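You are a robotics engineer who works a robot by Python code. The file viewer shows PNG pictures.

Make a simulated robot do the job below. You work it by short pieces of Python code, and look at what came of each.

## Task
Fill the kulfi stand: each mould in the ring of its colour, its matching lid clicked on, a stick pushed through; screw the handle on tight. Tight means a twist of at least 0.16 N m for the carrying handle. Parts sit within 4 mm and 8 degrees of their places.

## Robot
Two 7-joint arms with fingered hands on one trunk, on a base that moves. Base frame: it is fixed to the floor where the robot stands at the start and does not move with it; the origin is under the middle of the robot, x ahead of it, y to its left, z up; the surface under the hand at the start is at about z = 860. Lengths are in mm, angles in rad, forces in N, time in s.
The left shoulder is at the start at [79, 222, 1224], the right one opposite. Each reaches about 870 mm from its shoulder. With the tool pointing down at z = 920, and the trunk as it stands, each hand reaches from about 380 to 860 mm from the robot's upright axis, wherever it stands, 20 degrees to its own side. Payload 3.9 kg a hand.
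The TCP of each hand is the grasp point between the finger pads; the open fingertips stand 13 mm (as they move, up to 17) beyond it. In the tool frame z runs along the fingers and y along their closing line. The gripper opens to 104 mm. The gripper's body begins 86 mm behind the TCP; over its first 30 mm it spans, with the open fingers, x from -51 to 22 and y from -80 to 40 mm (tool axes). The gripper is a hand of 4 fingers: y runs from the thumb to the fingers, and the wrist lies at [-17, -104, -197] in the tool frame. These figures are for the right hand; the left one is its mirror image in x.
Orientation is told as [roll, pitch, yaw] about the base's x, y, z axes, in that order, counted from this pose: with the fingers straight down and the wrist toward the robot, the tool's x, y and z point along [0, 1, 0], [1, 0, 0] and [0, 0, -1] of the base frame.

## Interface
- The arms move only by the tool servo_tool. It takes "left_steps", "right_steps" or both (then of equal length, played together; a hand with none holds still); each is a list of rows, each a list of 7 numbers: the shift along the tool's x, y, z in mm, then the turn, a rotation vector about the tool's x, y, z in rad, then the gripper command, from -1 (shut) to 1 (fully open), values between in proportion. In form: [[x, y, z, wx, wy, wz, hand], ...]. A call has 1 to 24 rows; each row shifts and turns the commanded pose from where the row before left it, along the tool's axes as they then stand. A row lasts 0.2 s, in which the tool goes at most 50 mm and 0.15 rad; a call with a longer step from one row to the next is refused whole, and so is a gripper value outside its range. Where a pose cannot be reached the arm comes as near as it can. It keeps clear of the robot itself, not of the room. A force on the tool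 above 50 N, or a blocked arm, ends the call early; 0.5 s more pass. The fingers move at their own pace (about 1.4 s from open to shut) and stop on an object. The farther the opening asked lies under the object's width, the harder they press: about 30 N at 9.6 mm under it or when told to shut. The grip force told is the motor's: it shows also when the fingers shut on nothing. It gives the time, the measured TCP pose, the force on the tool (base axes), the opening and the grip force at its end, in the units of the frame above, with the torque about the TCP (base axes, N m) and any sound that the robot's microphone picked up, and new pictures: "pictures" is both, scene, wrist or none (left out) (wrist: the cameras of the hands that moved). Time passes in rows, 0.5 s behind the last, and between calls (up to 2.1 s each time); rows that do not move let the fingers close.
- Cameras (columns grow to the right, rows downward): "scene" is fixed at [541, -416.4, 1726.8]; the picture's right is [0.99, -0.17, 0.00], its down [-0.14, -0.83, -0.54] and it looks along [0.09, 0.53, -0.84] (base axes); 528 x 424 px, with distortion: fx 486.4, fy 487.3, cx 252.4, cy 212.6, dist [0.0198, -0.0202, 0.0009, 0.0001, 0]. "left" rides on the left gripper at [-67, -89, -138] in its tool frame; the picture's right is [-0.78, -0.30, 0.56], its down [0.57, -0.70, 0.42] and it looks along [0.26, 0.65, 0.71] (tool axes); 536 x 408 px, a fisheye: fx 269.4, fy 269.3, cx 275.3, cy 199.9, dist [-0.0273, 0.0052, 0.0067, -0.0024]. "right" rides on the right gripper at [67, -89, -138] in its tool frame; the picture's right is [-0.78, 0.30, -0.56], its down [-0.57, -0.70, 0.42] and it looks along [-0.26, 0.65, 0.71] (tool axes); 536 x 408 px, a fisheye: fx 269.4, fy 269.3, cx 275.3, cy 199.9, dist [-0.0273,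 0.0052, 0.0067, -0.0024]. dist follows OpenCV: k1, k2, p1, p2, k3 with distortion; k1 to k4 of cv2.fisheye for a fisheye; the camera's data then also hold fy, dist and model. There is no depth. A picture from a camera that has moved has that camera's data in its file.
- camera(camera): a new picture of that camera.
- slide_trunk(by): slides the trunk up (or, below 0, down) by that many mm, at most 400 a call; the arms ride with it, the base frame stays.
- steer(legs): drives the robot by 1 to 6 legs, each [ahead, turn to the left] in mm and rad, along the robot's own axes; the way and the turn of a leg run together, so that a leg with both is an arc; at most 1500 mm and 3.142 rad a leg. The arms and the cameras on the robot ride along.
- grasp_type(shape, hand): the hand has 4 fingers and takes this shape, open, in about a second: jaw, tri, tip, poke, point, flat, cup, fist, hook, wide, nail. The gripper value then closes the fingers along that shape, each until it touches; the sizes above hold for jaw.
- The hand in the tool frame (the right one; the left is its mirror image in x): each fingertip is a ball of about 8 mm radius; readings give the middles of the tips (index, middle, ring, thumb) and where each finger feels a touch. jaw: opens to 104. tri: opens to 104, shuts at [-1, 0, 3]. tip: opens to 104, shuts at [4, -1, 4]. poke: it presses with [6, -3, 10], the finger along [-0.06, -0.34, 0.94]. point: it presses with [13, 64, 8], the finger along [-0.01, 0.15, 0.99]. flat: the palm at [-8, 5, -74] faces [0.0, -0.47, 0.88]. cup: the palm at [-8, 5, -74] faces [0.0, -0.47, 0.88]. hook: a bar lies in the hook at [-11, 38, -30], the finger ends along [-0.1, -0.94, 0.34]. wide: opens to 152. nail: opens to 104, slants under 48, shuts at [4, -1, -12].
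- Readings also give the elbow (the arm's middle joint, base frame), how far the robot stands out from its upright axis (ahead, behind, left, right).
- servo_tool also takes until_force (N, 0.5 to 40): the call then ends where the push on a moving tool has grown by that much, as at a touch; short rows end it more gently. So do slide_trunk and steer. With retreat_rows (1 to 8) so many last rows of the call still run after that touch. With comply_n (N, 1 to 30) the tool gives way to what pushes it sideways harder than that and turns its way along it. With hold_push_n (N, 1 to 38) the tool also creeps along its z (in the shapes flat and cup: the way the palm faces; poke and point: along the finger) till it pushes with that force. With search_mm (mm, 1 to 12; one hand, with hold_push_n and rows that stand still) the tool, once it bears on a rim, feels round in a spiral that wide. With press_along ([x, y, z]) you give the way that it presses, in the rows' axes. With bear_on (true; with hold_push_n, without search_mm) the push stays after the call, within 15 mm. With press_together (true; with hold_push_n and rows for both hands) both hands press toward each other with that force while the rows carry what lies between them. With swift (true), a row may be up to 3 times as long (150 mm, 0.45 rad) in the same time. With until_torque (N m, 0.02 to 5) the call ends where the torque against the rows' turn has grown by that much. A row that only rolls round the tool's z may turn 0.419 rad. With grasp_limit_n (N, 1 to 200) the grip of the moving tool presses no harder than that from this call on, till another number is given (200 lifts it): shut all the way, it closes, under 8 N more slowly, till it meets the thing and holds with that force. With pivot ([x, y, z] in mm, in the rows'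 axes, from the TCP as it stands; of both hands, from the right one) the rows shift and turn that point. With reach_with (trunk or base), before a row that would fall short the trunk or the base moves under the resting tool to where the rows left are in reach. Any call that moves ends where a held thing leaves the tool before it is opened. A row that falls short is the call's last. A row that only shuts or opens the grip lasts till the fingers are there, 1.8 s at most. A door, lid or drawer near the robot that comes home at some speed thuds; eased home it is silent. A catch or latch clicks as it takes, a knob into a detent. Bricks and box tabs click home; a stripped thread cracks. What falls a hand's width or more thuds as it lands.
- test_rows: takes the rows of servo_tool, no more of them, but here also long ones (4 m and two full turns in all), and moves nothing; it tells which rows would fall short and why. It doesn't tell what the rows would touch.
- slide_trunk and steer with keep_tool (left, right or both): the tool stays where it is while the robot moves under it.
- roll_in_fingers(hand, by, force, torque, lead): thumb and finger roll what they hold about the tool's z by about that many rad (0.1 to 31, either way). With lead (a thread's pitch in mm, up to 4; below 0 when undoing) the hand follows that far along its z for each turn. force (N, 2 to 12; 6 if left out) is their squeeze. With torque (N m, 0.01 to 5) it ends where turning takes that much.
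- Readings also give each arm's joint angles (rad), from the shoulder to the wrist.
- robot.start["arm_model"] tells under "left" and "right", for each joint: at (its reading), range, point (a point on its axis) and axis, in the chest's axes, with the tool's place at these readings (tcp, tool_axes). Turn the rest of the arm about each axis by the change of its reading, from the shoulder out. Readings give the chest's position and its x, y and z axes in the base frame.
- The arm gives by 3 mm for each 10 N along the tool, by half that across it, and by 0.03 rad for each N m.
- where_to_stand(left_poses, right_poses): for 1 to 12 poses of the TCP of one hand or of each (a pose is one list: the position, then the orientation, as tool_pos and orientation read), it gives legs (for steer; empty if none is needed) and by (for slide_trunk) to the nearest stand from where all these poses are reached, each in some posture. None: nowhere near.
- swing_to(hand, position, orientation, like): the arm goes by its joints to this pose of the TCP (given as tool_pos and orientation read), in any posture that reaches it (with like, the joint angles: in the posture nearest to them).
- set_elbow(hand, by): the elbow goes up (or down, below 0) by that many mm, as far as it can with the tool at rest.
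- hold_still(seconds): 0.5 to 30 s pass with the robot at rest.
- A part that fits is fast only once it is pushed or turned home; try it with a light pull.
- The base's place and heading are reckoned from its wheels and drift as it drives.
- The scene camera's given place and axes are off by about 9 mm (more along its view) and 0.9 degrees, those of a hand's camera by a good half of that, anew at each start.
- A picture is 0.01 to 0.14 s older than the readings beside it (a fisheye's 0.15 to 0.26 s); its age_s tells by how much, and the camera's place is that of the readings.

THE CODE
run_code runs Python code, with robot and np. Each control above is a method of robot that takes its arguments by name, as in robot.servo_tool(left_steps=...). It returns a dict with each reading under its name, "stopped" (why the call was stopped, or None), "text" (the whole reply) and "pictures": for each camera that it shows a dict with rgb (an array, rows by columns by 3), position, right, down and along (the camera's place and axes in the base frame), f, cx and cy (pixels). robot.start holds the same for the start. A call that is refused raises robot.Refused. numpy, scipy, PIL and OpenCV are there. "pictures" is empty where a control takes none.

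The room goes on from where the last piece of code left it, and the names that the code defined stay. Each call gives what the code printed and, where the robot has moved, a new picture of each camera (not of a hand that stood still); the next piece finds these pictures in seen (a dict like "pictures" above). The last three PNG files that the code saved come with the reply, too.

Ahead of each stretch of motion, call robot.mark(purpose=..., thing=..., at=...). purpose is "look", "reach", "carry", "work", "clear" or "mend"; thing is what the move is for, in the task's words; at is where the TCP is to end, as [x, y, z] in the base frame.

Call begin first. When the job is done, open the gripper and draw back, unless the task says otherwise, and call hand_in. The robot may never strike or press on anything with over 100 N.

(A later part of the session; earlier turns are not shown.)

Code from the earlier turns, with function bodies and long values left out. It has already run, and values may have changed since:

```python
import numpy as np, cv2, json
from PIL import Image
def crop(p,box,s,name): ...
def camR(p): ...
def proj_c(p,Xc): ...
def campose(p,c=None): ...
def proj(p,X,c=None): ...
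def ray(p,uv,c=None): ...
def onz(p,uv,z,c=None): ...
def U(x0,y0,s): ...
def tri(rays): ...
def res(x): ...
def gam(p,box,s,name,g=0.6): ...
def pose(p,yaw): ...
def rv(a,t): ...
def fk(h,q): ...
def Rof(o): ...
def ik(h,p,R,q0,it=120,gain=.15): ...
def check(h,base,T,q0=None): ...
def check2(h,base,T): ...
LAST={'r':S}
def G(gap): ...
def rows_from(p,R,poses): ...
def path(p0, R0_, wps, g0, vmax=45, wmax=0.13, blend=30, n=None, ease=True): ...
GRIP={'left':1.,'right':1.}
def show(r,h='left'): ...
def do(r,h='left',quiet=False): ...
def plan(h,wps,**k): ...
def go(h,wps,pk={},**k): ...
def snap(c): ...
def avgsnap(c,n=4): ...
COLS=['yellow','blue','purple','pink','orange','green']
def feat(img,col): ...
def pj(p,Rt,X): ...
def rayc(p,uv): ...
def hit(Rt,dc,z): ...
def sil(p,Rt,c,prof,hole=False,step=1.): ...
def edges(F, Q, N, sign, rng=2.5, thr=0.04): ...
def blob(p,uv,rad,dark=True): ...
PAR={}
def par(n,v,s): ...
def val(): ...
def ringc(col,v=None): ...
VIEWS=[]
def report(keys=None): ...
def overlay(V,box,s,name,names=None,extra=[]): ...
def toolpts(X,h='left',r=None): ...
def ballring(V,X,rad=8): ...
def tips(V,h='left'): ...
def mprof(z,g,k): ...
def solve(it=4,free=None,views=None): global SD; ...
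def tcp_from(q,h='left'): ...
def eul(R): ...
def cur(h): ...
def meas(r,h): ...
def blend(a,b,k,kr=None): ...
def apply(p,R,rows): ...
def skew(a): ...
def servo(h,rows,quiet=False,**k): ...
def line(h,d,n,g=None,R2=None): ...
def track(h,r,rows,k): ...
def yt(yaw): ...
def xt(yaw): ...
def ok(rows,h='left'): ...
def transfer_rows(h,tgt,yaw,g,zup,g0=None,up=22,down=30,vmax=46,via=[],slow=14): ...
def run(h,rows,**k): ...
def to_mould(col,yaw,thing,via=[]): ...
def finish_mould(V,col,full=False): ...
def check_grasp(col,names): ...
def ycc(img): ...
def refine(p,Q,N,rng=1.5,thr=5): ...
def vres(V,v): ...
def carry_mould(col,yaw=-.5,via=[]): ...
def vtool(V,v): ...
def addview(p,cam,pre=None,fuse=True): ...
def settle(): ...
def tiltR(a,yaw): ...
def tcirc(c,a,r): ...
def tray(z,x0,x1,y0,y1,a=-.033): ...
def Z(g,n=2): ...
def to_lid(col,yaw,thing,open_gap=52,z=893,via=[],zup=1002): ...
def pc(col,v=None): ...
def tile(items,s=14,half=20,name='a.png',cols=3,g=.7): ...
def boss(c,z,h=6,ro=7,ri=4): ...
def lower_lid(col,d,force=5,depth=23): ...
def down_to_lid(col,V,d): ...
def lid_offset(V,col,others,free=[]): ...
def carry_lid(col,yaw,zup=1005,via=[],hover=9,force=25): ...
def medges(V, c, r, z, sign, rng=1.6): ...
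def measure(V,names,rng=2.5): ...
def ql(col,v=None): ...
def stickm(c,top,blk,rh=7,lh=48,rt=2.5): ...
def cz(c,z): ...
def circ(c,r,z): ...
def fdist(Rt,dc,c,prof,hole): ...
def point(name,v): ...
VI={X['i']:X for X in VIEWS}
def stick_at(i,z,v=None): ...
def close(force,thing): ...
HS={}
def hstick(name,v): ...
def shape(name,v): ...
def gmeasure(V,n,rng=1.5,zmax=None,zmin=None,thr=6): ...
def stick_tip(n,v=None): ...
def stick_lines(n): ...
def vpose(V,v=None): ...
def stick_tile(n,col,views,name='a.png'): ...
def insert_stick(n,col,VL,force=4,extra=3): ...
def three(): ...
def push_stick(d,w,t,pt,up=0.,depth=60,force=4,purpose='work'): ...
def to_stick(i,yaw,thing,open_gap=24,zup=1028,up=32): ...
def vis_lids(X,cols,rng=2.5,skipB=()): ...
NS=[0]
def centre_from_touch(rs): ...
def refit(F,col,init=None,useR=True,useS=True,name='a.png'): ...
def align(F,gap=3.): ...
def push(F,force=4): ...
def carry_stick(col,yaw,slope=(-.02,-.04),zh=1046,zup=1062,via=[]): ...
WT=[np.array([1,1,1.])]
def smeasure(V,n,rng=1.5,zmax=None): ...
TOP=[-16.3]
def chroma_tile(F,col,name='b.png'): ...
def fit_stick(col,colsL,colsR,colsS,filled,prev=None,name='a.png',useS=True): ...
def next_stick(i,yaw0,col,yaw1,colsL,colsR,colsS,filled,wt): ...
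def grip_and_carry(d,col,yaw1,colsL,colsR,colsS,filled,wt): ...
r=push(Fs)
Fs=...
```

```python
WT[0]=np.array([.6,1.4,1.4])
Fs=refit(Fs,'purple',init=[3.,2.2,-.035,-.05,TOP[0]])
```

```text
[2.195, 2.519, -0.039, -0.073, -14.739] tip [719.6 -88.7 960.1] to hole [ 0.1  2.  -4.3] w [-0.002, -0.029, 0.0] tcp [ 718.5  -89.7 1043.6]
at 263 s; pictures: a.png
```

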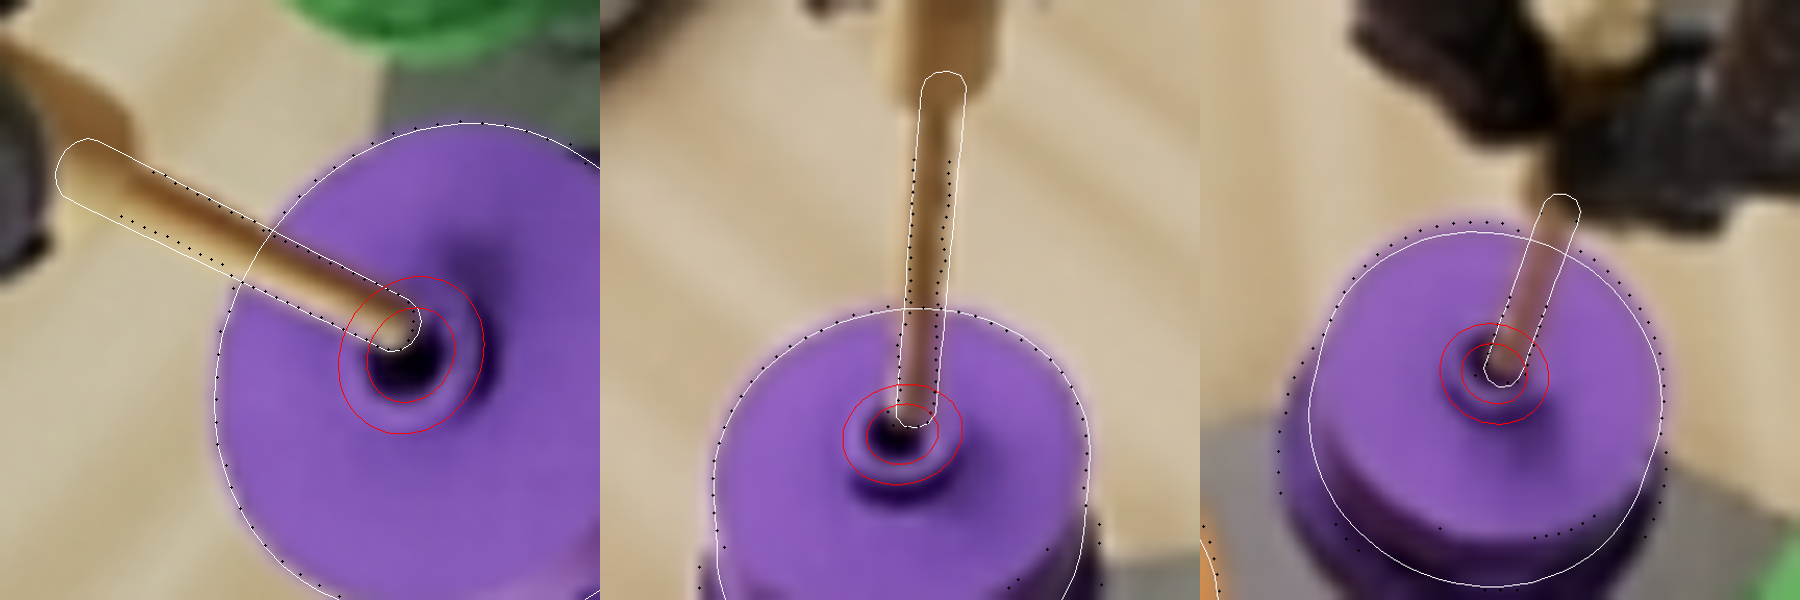

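```python
Fs['d']=np.array([-.2,1.6,Fs['d'][2]])
r=push(Fs)
settle(); Vp=addview(avgsnap('left',3),'left'); crop(Vp['p'],(260,90,536,366),4,'c.png')
v=val(); h=v['h']; print(h)
def handle_m(c,top,rk=15,hk=20,rr=6.5,zs=880,rs=11): return [circ(c,rk-4,top),circ(c,rk,top-4),circ(c,rk,top-hk),circ(c,rr,zs),circ(c,rs,zs),circ(c,rs,864.5)]
ex=handle_m(h,h[2])
overlay(VI[11],(200,320,370,408),7,'a.png',extra=ex); overlay(VI[30],(230,100,450,300),5,'b.png',extra=ex)
```

```text
{'t': 266.9, 'stopped': "stopped in row 15 (left hand): the force on the tool changed by as much as was asked; the commanded pose now lies on the row's line, as far along as the tool got", 'tool_pos': [717.2, -86.3, 984.7], 'orientation': [0.031, -0.049, -0.497], 'ft_force': [-0.1, 0.1, 1.5], 'ft_torque': [-0.03, -0.04, 0.03], 'finger_gap': 2.4, 'grasp_force': 19.7, 'fingertips': [[-7.0, 6.2, 2.6], [11.1, 10.0, 4.9], [29.8, -3.8, -65.1], [-0.2, -9.4, 2.6]], 'joint angles': [0.93, 0.578, -0.901, 1.686, 0.604, -1.257, 0.764]}
   > left_touch: [[-2.8, 4.8, 3.1], [8.9, 6.0, 4.4], -, [2.2, -3.5, 3.2]]
   > left joints allow a turn about the tool's z of: [1.745, -2.094]
   > stopped in row 15 (left hand): the force on the tool changed by as much as was asked; the commanded pose now lies on the row's line, as far along as the tool got
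   meas-pred [ 0.4 -0.2  3.5] [0.0011, -0.0033, 0.0015] cmd [717.  -86.8 985.2] [0.0284, -0.0475, -0.5002]
[509.4 307.3 963.4]
at 267 s; pictures: scene, left, c.png, a.png, b.png
```

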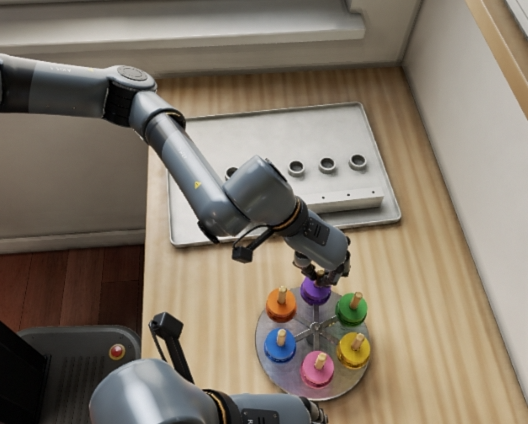

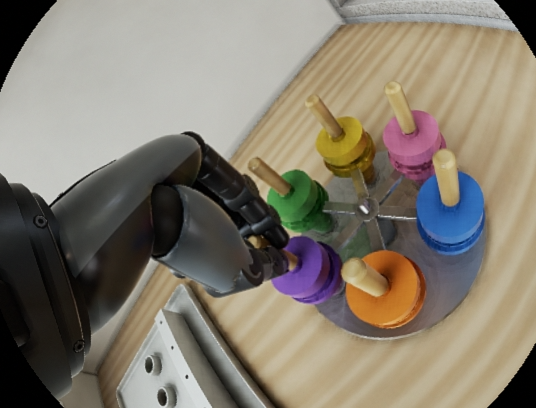

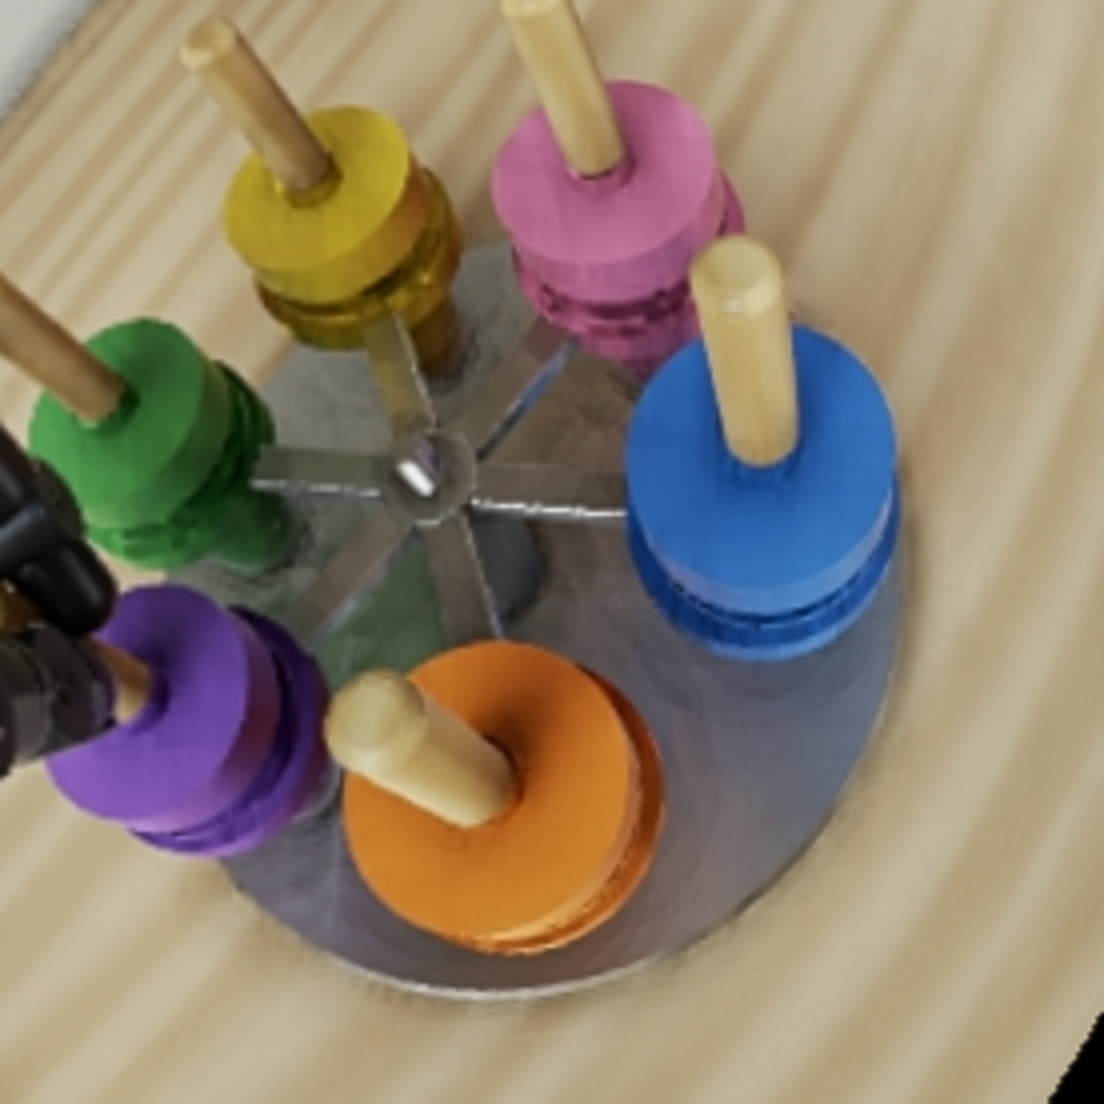

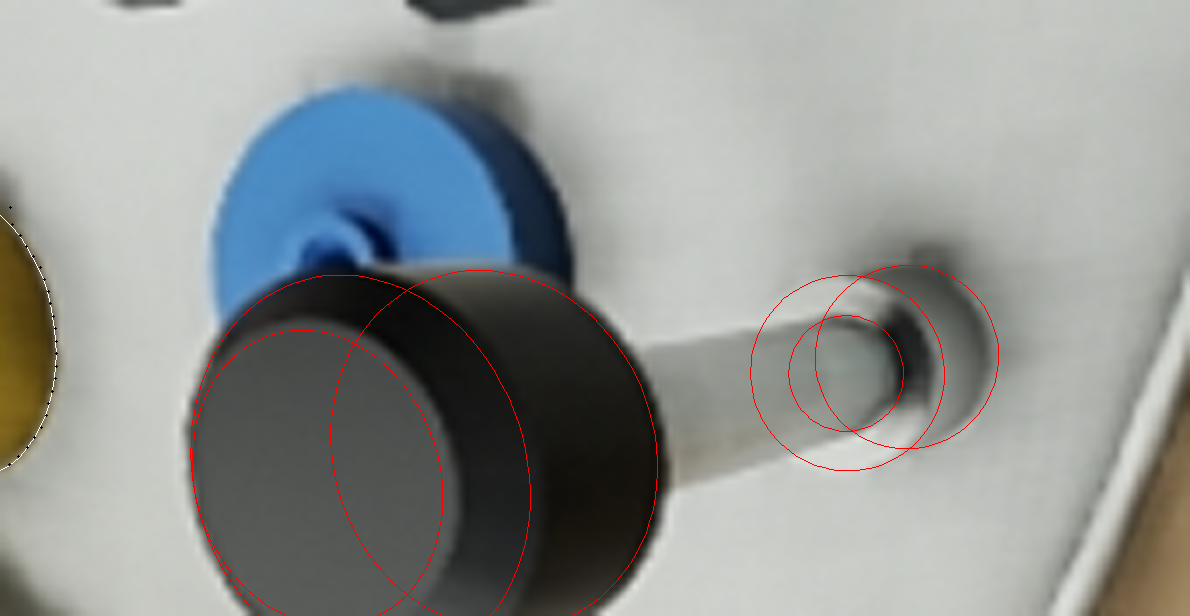

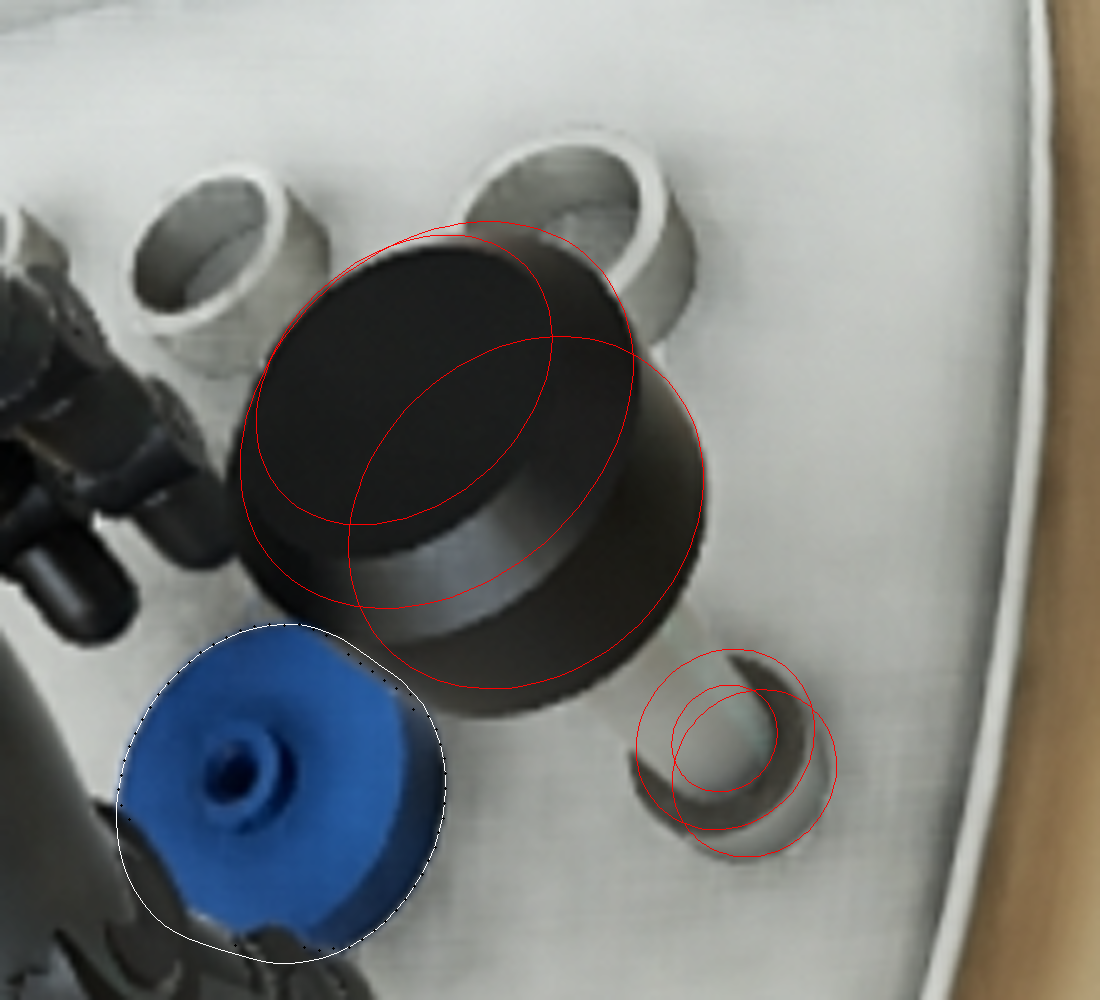

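```python
par('hs',[16,4,20,11,13,7],[1,1,2,1,2,.7]); par('hp',[510,308,963.4],4)
_shape6=shape
HH={}
def hprof(k,top,g,L):
    return {'N':[(g[0]-g[1],top),(g[0],top-g[1]),(g[0],top-g[2])],'F':[(g[3],top-L+g[4]),(g[3],top-L)],'R':[(g[5],top-g[2]),(g[5],top-L+g[4]+4)]}[k]
def shape(name,v):
    k,col=name.split('_')
    if col=='handle':
        if len(k)==1: return v['hp'][:2],hprof(k,v['hp'][2],v['hs'],v['hp'][2]-(v['lidshape'][1]-v['lidshape'][2])),False
        c,top=hstick(k[1:],v); return c,hprof(k[0],top,v['hs'],v['hp'][2]-(v['lidshape'][1]-v['lidshape'][2])),False
    return _shape6(name,v)
for k in range(4):
    for i in (11,30,3,1,0): gmeasure(VI[i],'N_handle',[4,3,2,1.2][k] if i in(11,30) else 1.5,thr=15)
    for i in (11,30,32): gmeasure(VI[i],'F_handle',1.5,thr=8)
    solve(2,free=['hs','hp','v30','v32'],views=[VI[i] for i in (11,30,3,1,0,32)])
report(['hs','hp'])
overlay(VI[30],(230,100,450,300),5,'b.png')
v=val(); s=v['stand']; 
def stud_m(zh=s[2],zt=s[2]+12,r=4): return [circ(s[:2],11,zh),circ(s[:2],r,zh),circ(s[:2],r,zt)]
tile([(X,np.r_[s[:2],s[2]+5],stud_m()) for X in (VI[23],VI[35],VI[12],VI[33],VI[14],VI[27])],s=11,half=22,g=.8)
```

```text
hs [15.82, 3.98, 20.31, 11.07, 14.61, 7.0] +- [0.06, 0.8, 0.8, 0.06, 0.42, 0.7]
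hp [510.37, 308.02, 961.91] +- [0.07, 0.06, 0.8]
at 267 s; pictures: b.png, a.png
```

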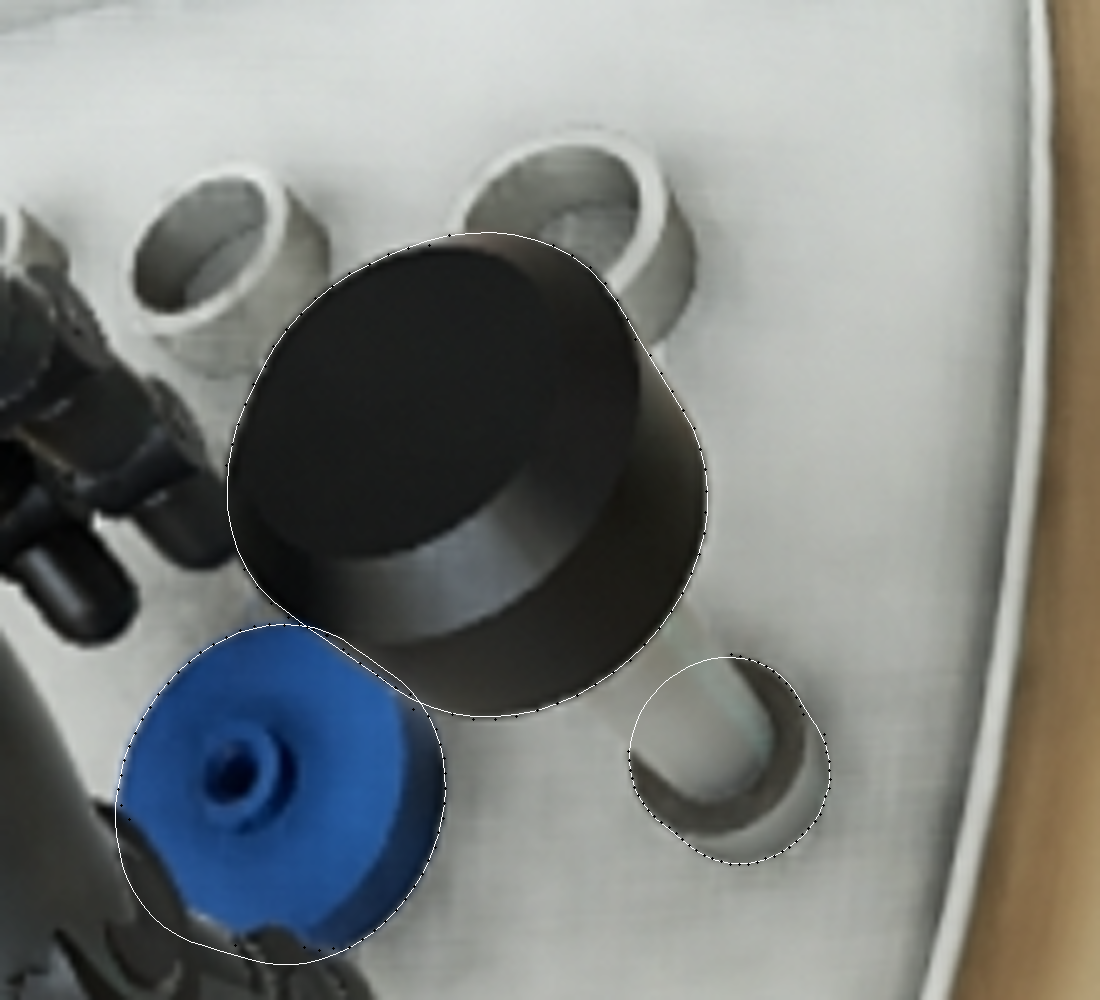

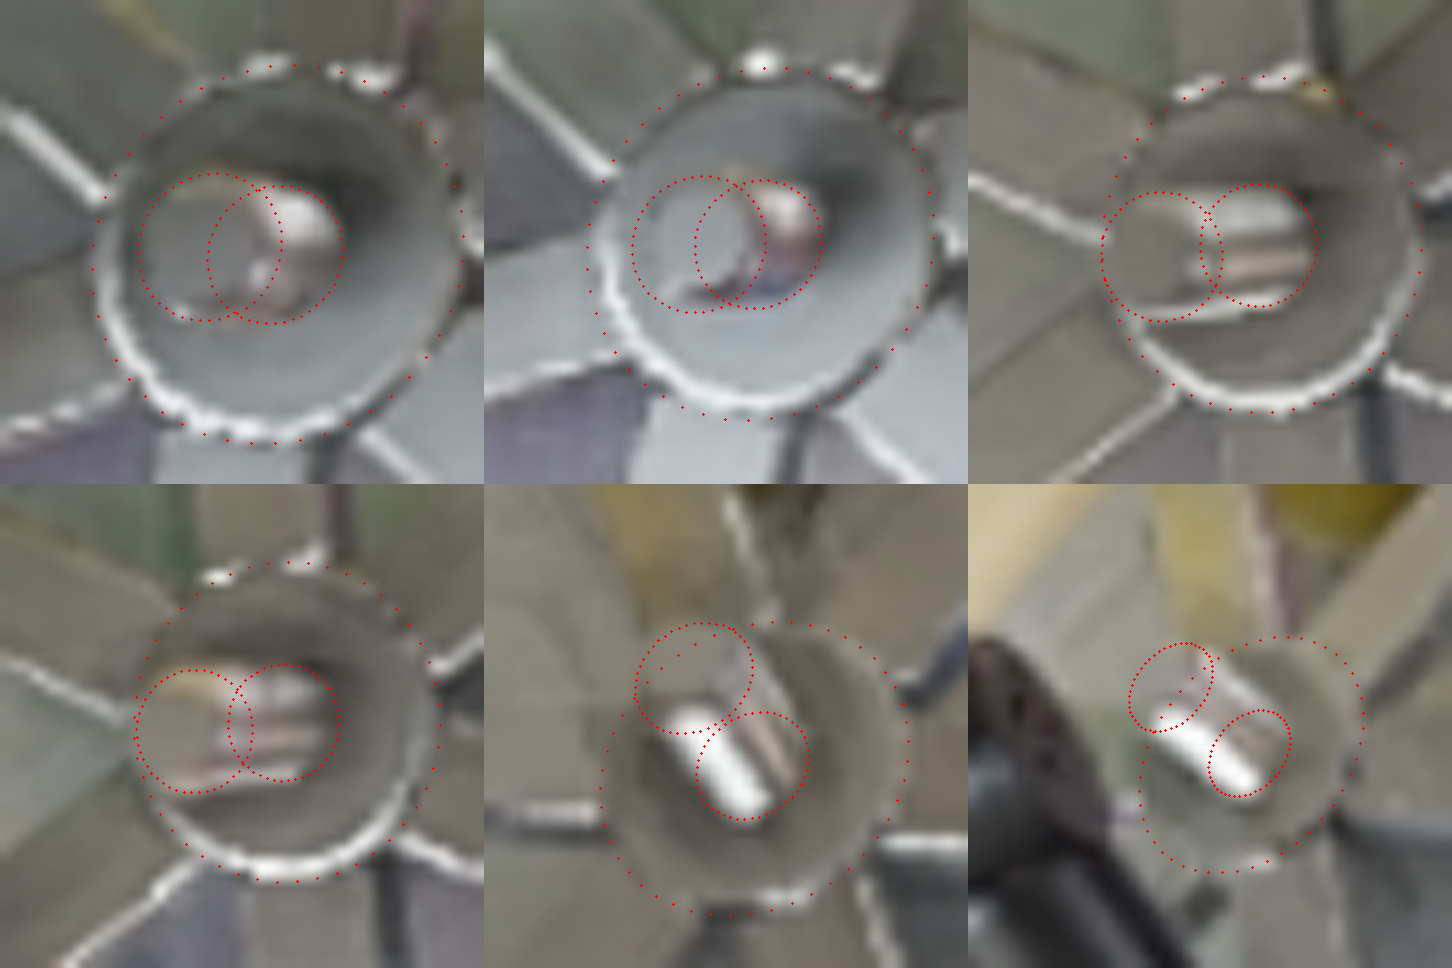

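```python
v=val(); yaw=-1.0; tgt=np.r_[v['hp'][:2],953.5]-.3*xt(yaw)+.3*yt(yaw)
rows=transfer_rows('left',tgt,yaw,G(50),1022,g0=G(24),up=32,down=30,slow=12)+Z(G(50)); print(len(rows))
if ok(rows[:24]):
    robot.mark(purpose='clear',thing='stick',at=list(cur('left')[0])); servo('left',[[0,0,0,0,0,0,G(24)]],quiet=True)
    rows=transfer_rows('left',tgt,yaw,G(50),1022,up=32,down=30,slow=12)+Z(G(50))
    robot.mark(purpose='reach',thing='handle',at=list(tgt))
    r=run('left',rows); print(r['left_elbow'],r['stands out'])
    Vh=addview(avgsnap('left',3),'left'); VIEWS.pop()
    for k in range(3):
        gmeasure(Vh,'N_handle',[3,2,1.2][k],thr=12); gmeasure(Vh,'F_handle',[3,2,1.2][k],thr=8); solve(2,free=['v%d'%Vh['i']],views=[Vh])
    v=val(); p,R=vtool(Vh,v); print('knob in tool',R.T@(v['hp']-p),p)
    overlay(Vh,(220,190,380,330),8,'a.png',extra=tips(Vh))
```

```text
19
{'t': 273.0, 'stopped': None, 'tool_pos': [510.1, 310.6, 953.9], 'orientation': [0.001, -0.001, -0.998], 'ft_force': [-0.2, -0.5, 0.7], 'ft_torque': [-0.01, 0.0, -0.02], 'finger_gap': 48.4, 'grasp_force': 0.0, 'fingertips': [[-9.9, 31.8, 4.0], [10.6, 33.3, 4.4], [30.1, -7.3, -54.5], [0.0, -33.0, 2.8]], 'joint angles': [-0.527, 1.086, 0.473, 2.276, 1.578, -1.216, -0.593]}
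   > left_mean force: [-0.27, -0.07, 0.23]
   > right_mean force: [-0.05, 0.41, -0.08]
   > left joints allow a turn about the tool's z of: [2.967, -0.698]
   meas-pred [0.  2.1 1.1] [-0.0002, -0.0014, 0.0014] cmd [510.4 308.2 954. ] [0.0002, 0.0004, -1.0003]
[124.0, 477.0, 1116.1] [632.0, 241.0, 553.0, 553.0]
knob in tool [-1.   0.8 -7.2] [510.8 309.3 954.7]
at 273 s; pictures: scene, left, a.png
```

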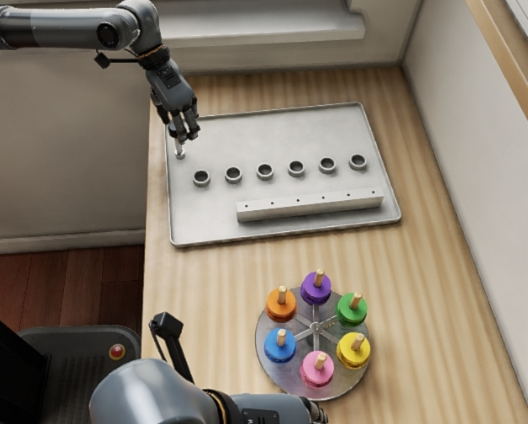

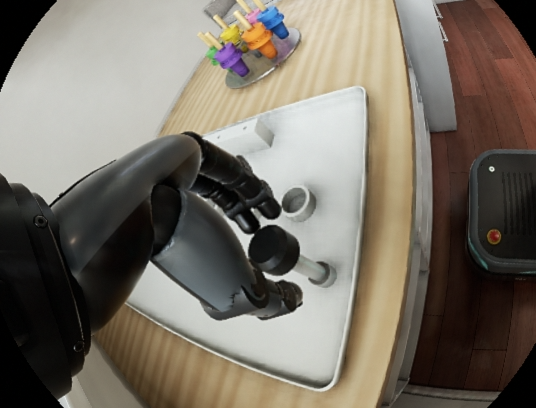

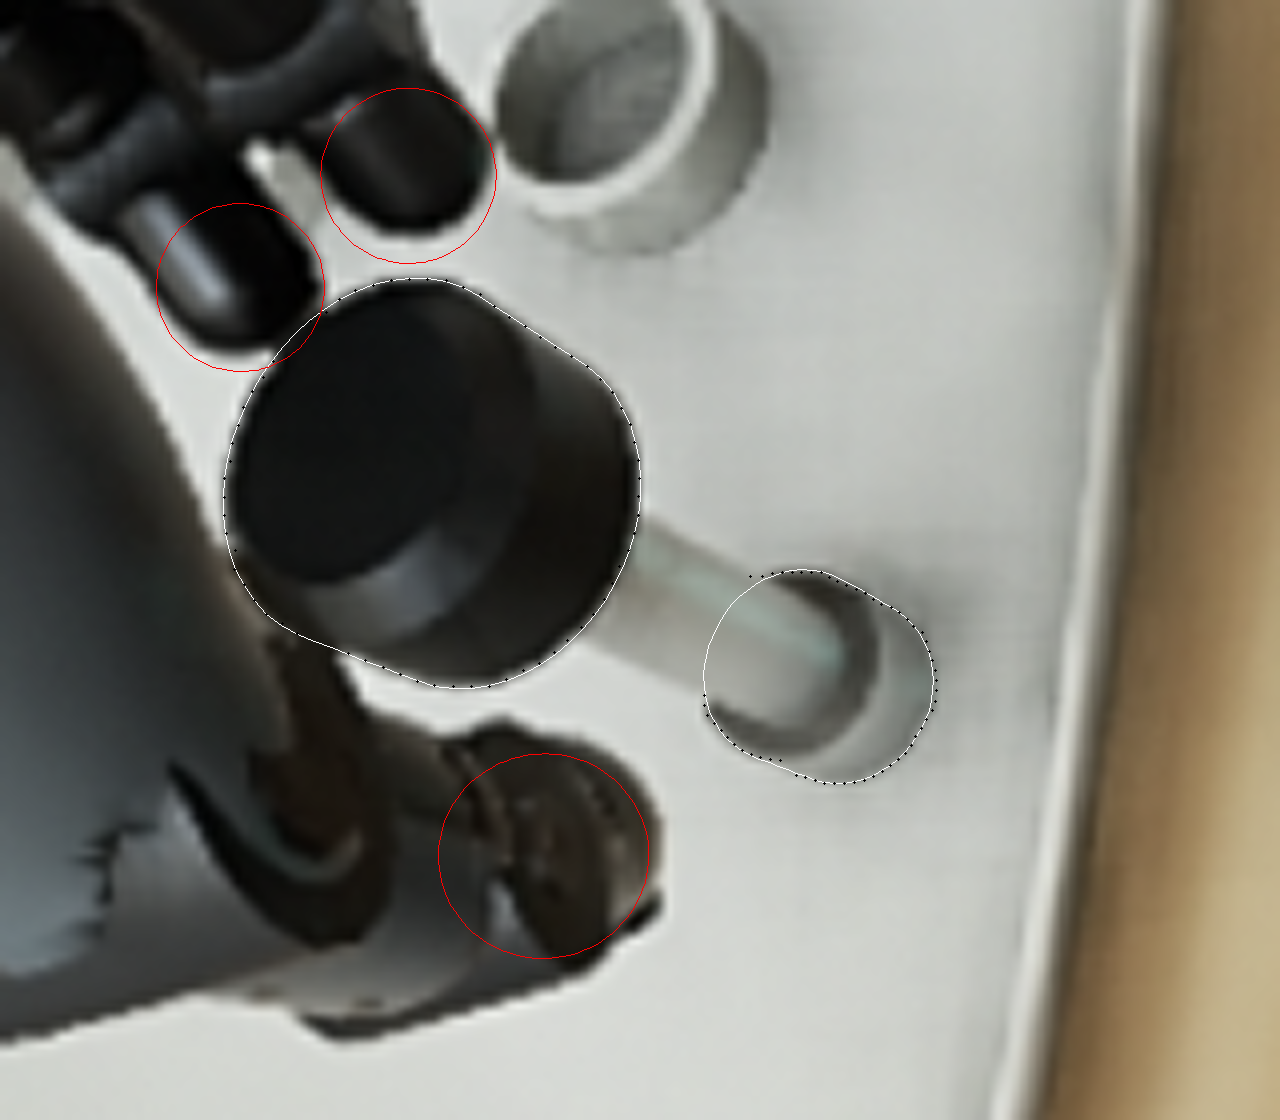

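```python
robot.mark(purpose='reach',thing='handle',at=list(cur('left')[0])); servo('left',[[-1.,.9,.6,0,0,0,G(40)]],quiet=True)
r=close(18,'handle')
if 17<r['left_finger_gap']<32:
    p,R=cur('left'); s=val()['stand']; yaw=0.; R2=Rof([0,0,yaw]); tgt=np.r_[s[:2],1037.]+.3*yt(yaw)
    ps=[(p+[0,0,z],R,-1) for z in (7,22)]+path(p+[0,0,22],R,[(p+[25,-30,75],R,-1),([660,-10,1108],-.4,-1),(np.r_[tgt[:2],1110],-.12,-1),(tgt+[0,0,22],R2,-1)],-1,vmax=44,blend=24)+[(tgt+[0,0,z],R2,-1) for z in (9,0,0,0)]
    rows=rows_from(p,R,ps); print(len(rows),np.array([q[0] for q in ps]))
    if ok(rows):
        robot.mark(purpose='carry',thing='handle',at=[tgt[0],tgt[1],1020])
        r=run('left',rows)
        VL,VR,VS=three(); del VIEWS[-3:]
        crop(VL['p'],(230,190,410,370),6,'a.png'); crop(VR['p'],(40,90,190,240),7,'b.png'); crop(VS['p'],(260,260,390,390),8,'c.png')
```

```text
22.0 12.8 [[-8.4, 13.9, 3.9], [10.3, 14.3, 3.7], [30.1, -6.9, -56.1], [0.2, -27.4, 3.3]] [[-6.1, 9.1, 3.4], [9.6, 8.2, 3.6], None, [-0.9, -20.4, 3.0]] [-0.2, 1.4, -0.1] [0.02, -0.02, -0.02]
22 [[ 510.1  307.   960.8]
 [ 510.1  307.   975.8]
 [ 517.9  297.8  992.2]
 [ 531.8  279.8 1020.1]
 [ 547.5  248.7 1036.7]
 [ 563.2  212.5 1046.7]
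 [ 579.   176.2 1056.6]
 [ 594.7  140.  1066.6]
 [ 610.5  103.8 1076.6]
 [ 626.2   67.6 1086.6]
 [ 642.    31.4 1096.6]
 [ 657.4   -5.1 1105.6]
 [ 670.2  -43.4 1108.5]
 [ 682.1  -82.3 1109. ]
 [ 694.  -121.3 1109.5]
 [ 703.  -150.6 1099.9]
 [ 704.1 -154.3 1073.3]
 [ 704.1 -154.3 1059. ]
 [ 704.1 -154.3 1046. ]
 [ 704.1 -154.3 1037. ]
 [ 704.1 -154.3 1037. ]
 [ 704.1 -154.3 1037. ]]
{'t': 279.7, 'stopped': None, 'tool_pos': [703.0, -155.1, 1034.4], 'orientation': [-0.001, 0.001, 0.004], 'ft_force': [-0.3, 0.6, -1.3], 'ft_torque': [0.0, -0.06, 0.02], 'finger_gap': 19.8, 'grasp_force': 17.9, 'fingertips': [[-8.4, 13.9, 3.9], [10.3, 14.3, 3.7], [29.3, -4.5, -64.3], [-0.5, -25.8, 3.1]], 'joint angles': [1.262, 0.393, -1.089, 1.492, 0.654, -1.573, 1.379]}
   > left_mean force: [0.12, 0.46, -1.35]
   > left_touch: [[-6.1, 8.9, 3.8], [9.4, 8.8, 3.8], -, [-1.0, -19.9, 3.1]]
   > right_mean force: [0.04, 0.22, -0.19]
   > left joints allow a turn about the tool's z of: [2.094, -1.047]
   meas-pred [-0.1 -0.6 -1.6] [0.0002, -0.0011, 0.0024] cmd [ 704.1 -154.4 1036.5] [0.0006, 0.0001, 0.0001]
at 280 s; pictures: scene, left, a.png, b.png, c.png
```

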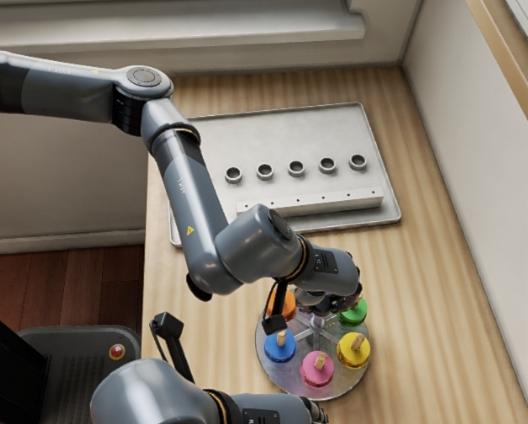

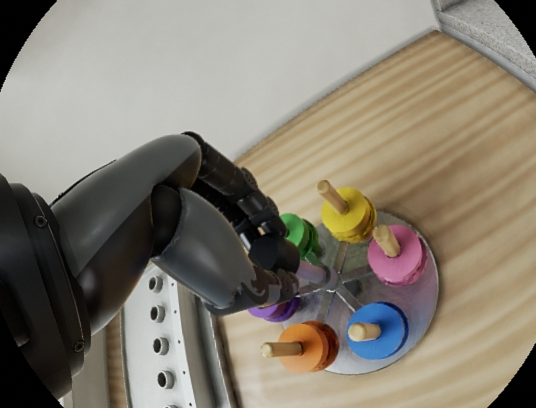

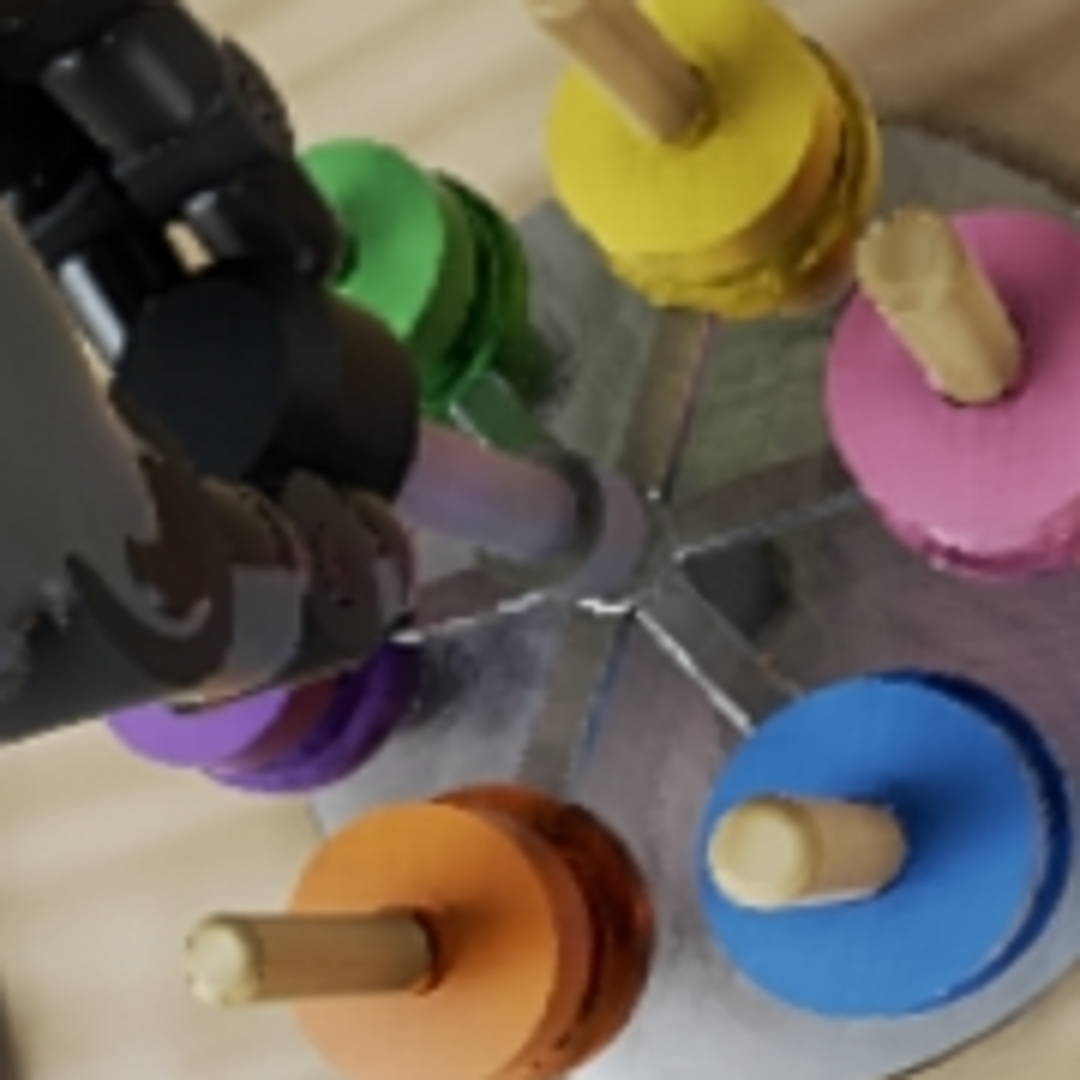

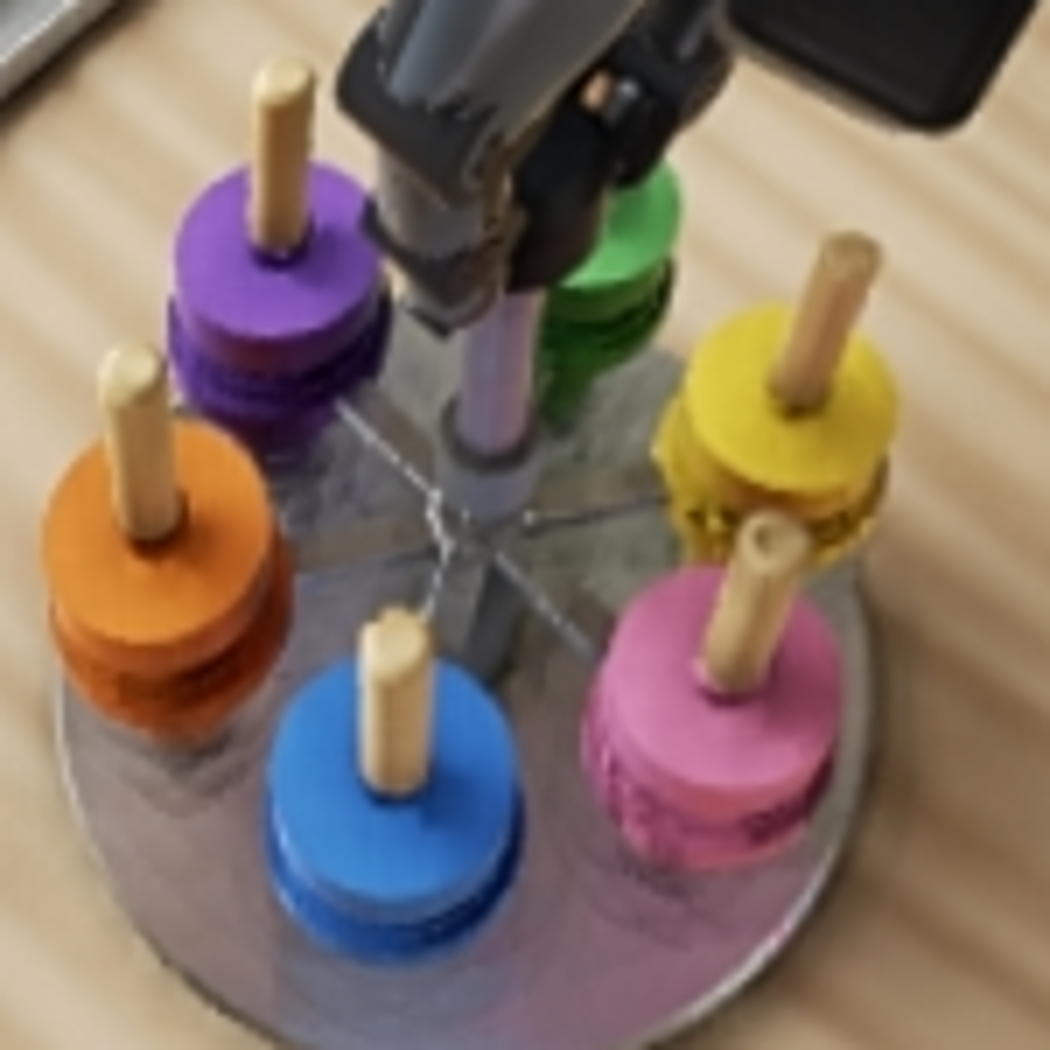

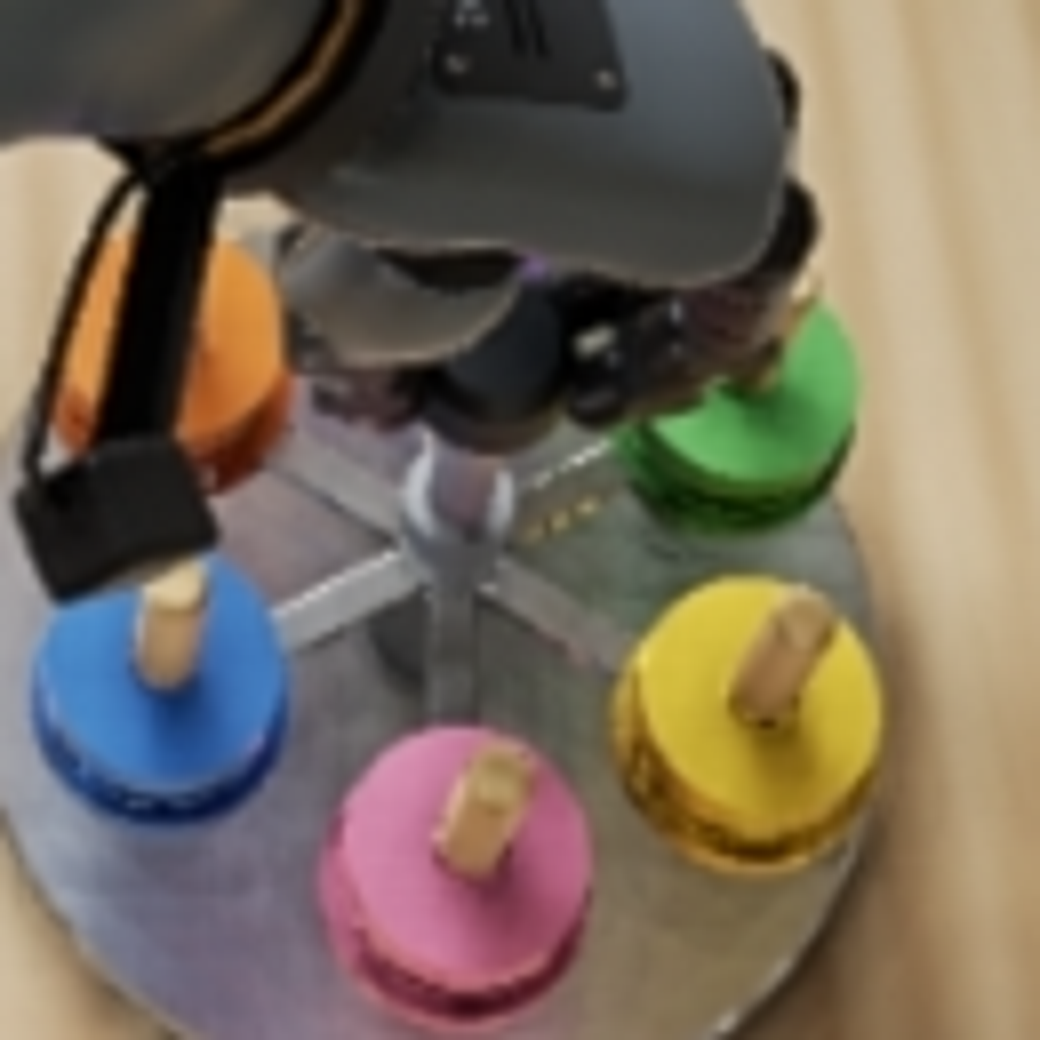

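```python
def fit_handle(VL,VR,VS,init,name='a.png',prior=None,cols=(['yellow','pink','blue','orange'],['yellow','pink','blue','orange','purple'],['yellow','pink','blue','green'])):
    NS[0]+=1; n='n%d'%NS[0]; pn='k'+n
    for k in range(2):
        for X,cs in zip((VL,VR,VS),cols): vis_lids(X,cs,2.5,COLS)
        solve(2,free=['v%d'%X['i'] for X in (VL,VR,VS)],views=[VL,VR,VS])
    par(pn,prior if prior is not None else init,[1,1,.04,.04,.4]); PAR[pn][0]=np.array(init,float); HS[n]=(VL,pn)
    for k in range(4):
        rg=[2.5,2,1.3,1][k]
        gmeasure(VL,'N'+n+'_handle',rg,thr=8); gmeasure(VL,'F'+n+'_handle',rg,thr=4); gmeasure(VR,'F'+n+'_handle',min(rg,1.5),thr=4); gmeasure(VS,'F'+n+'_handle',1,thr=5)
        c,top=hstick(n,val()); gmeasure(VL,'R'+n+'_handle',rg,thr=5,zmax=top-45,zmin=top-72); gmeasure(VR,'R'+n+'_handle',min(rg,1.5),thr=5,zmax=top-40,zmin=top-72)
        solve(2,free=[pn],views=[VL,VR,VS])
    v=val(); c,prof,_=shape('F'+n+'_handle',v); z=prof[-1][1]; t=np.r_[np.array(cz(c,z)),z]; s=v['stand']; d=np.r_[s[:2],s[2]+13]-t; a=np.array([c[3],c[4],1.]); w=np.cross(a/np.linalg.norm(a),[0,0,1.])
    print(v[pn].round(3).tolist(),'foot',t,'to stud top',d,'w',w.round(3).tolist(),'tcp',vtool(VL,v)[0]); ims=[]
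    for X,h,sc,dz in ((VL,50,6,45),(VR,25,12,30),(VS,20,15,30)):
        u=pj(X['p'],vpose(X),np.r_[s[:2],s[2]+dz+10])[0]; x0,y0=int(u[0])-h,int(u[1])-h
        overlay(X,(x0,y0,x0+2*h,y0+2*h),sc,'t.png',extra=[circ(s[:2],11,s[2])]); ims.append(np.array(Image.open('t.png')))
    Image.fromarray(np.hstack(ims)).save(name); import os; os.remove('t.png')
    return dict(n=n,VL=VL,VR=VR,VS=VS,d=d,w=w,t=t,pt=vtool(VL,v)[0],k=v[pn].copy())
Fh=fit_handle(VL,VR,VS,[.5,-4.8,0,.05,-7.8])
```

```text
[0.685, -4.868, -0.022, 0.031, -8.106] foot [ 702.2 -155.7  947.1] to stud top [ 1.6  1.4 -7.5] w [0.022, 0.034, -0.0] tcp [ 704.1 -154.4 1036.4]
at 280 s; pictures: a.png
```

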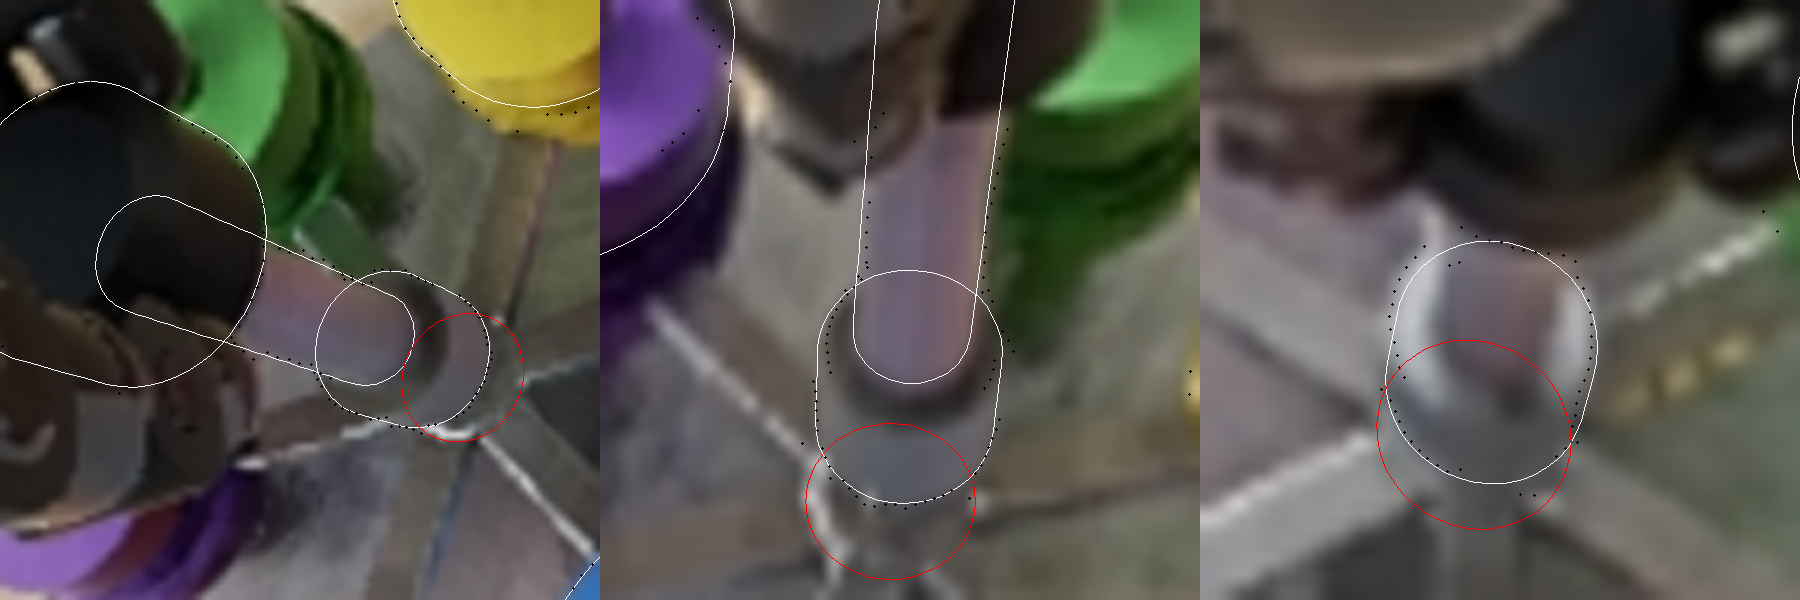

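```python
import inspect
print(cur('left'), GRIP)
print({k:Fh[k] for k in Fh if k not in ('VL','VR','VS')})
print(LAST['text'] if isinstance(LAST,dict) and 'text' in LAST else LAST.keys())
```

```text
(array([ 704.1, -154.4, 1036.5]), array([[-0.,  1., -0.],
       [ 1.,  0.,  0.],
       [ 0., -0., -1.]])) {'left': -1.0, 'right': 1.0}
{'n': 'n9', 'd': array([ 1.6,  1.4, -7.5]), 'w': array([ 0.,  0., -0.]), 't': array([ 702.2, -155.7,  947.1]), 'pt': array([ 704.1, -154.4, 1036.4]), 'k': array([ 0.7, -4.9, -0. ,  0. , -8.1])}
dict_keys(['r'])
at 280 s; pictures: none, as the robot has not moved
```

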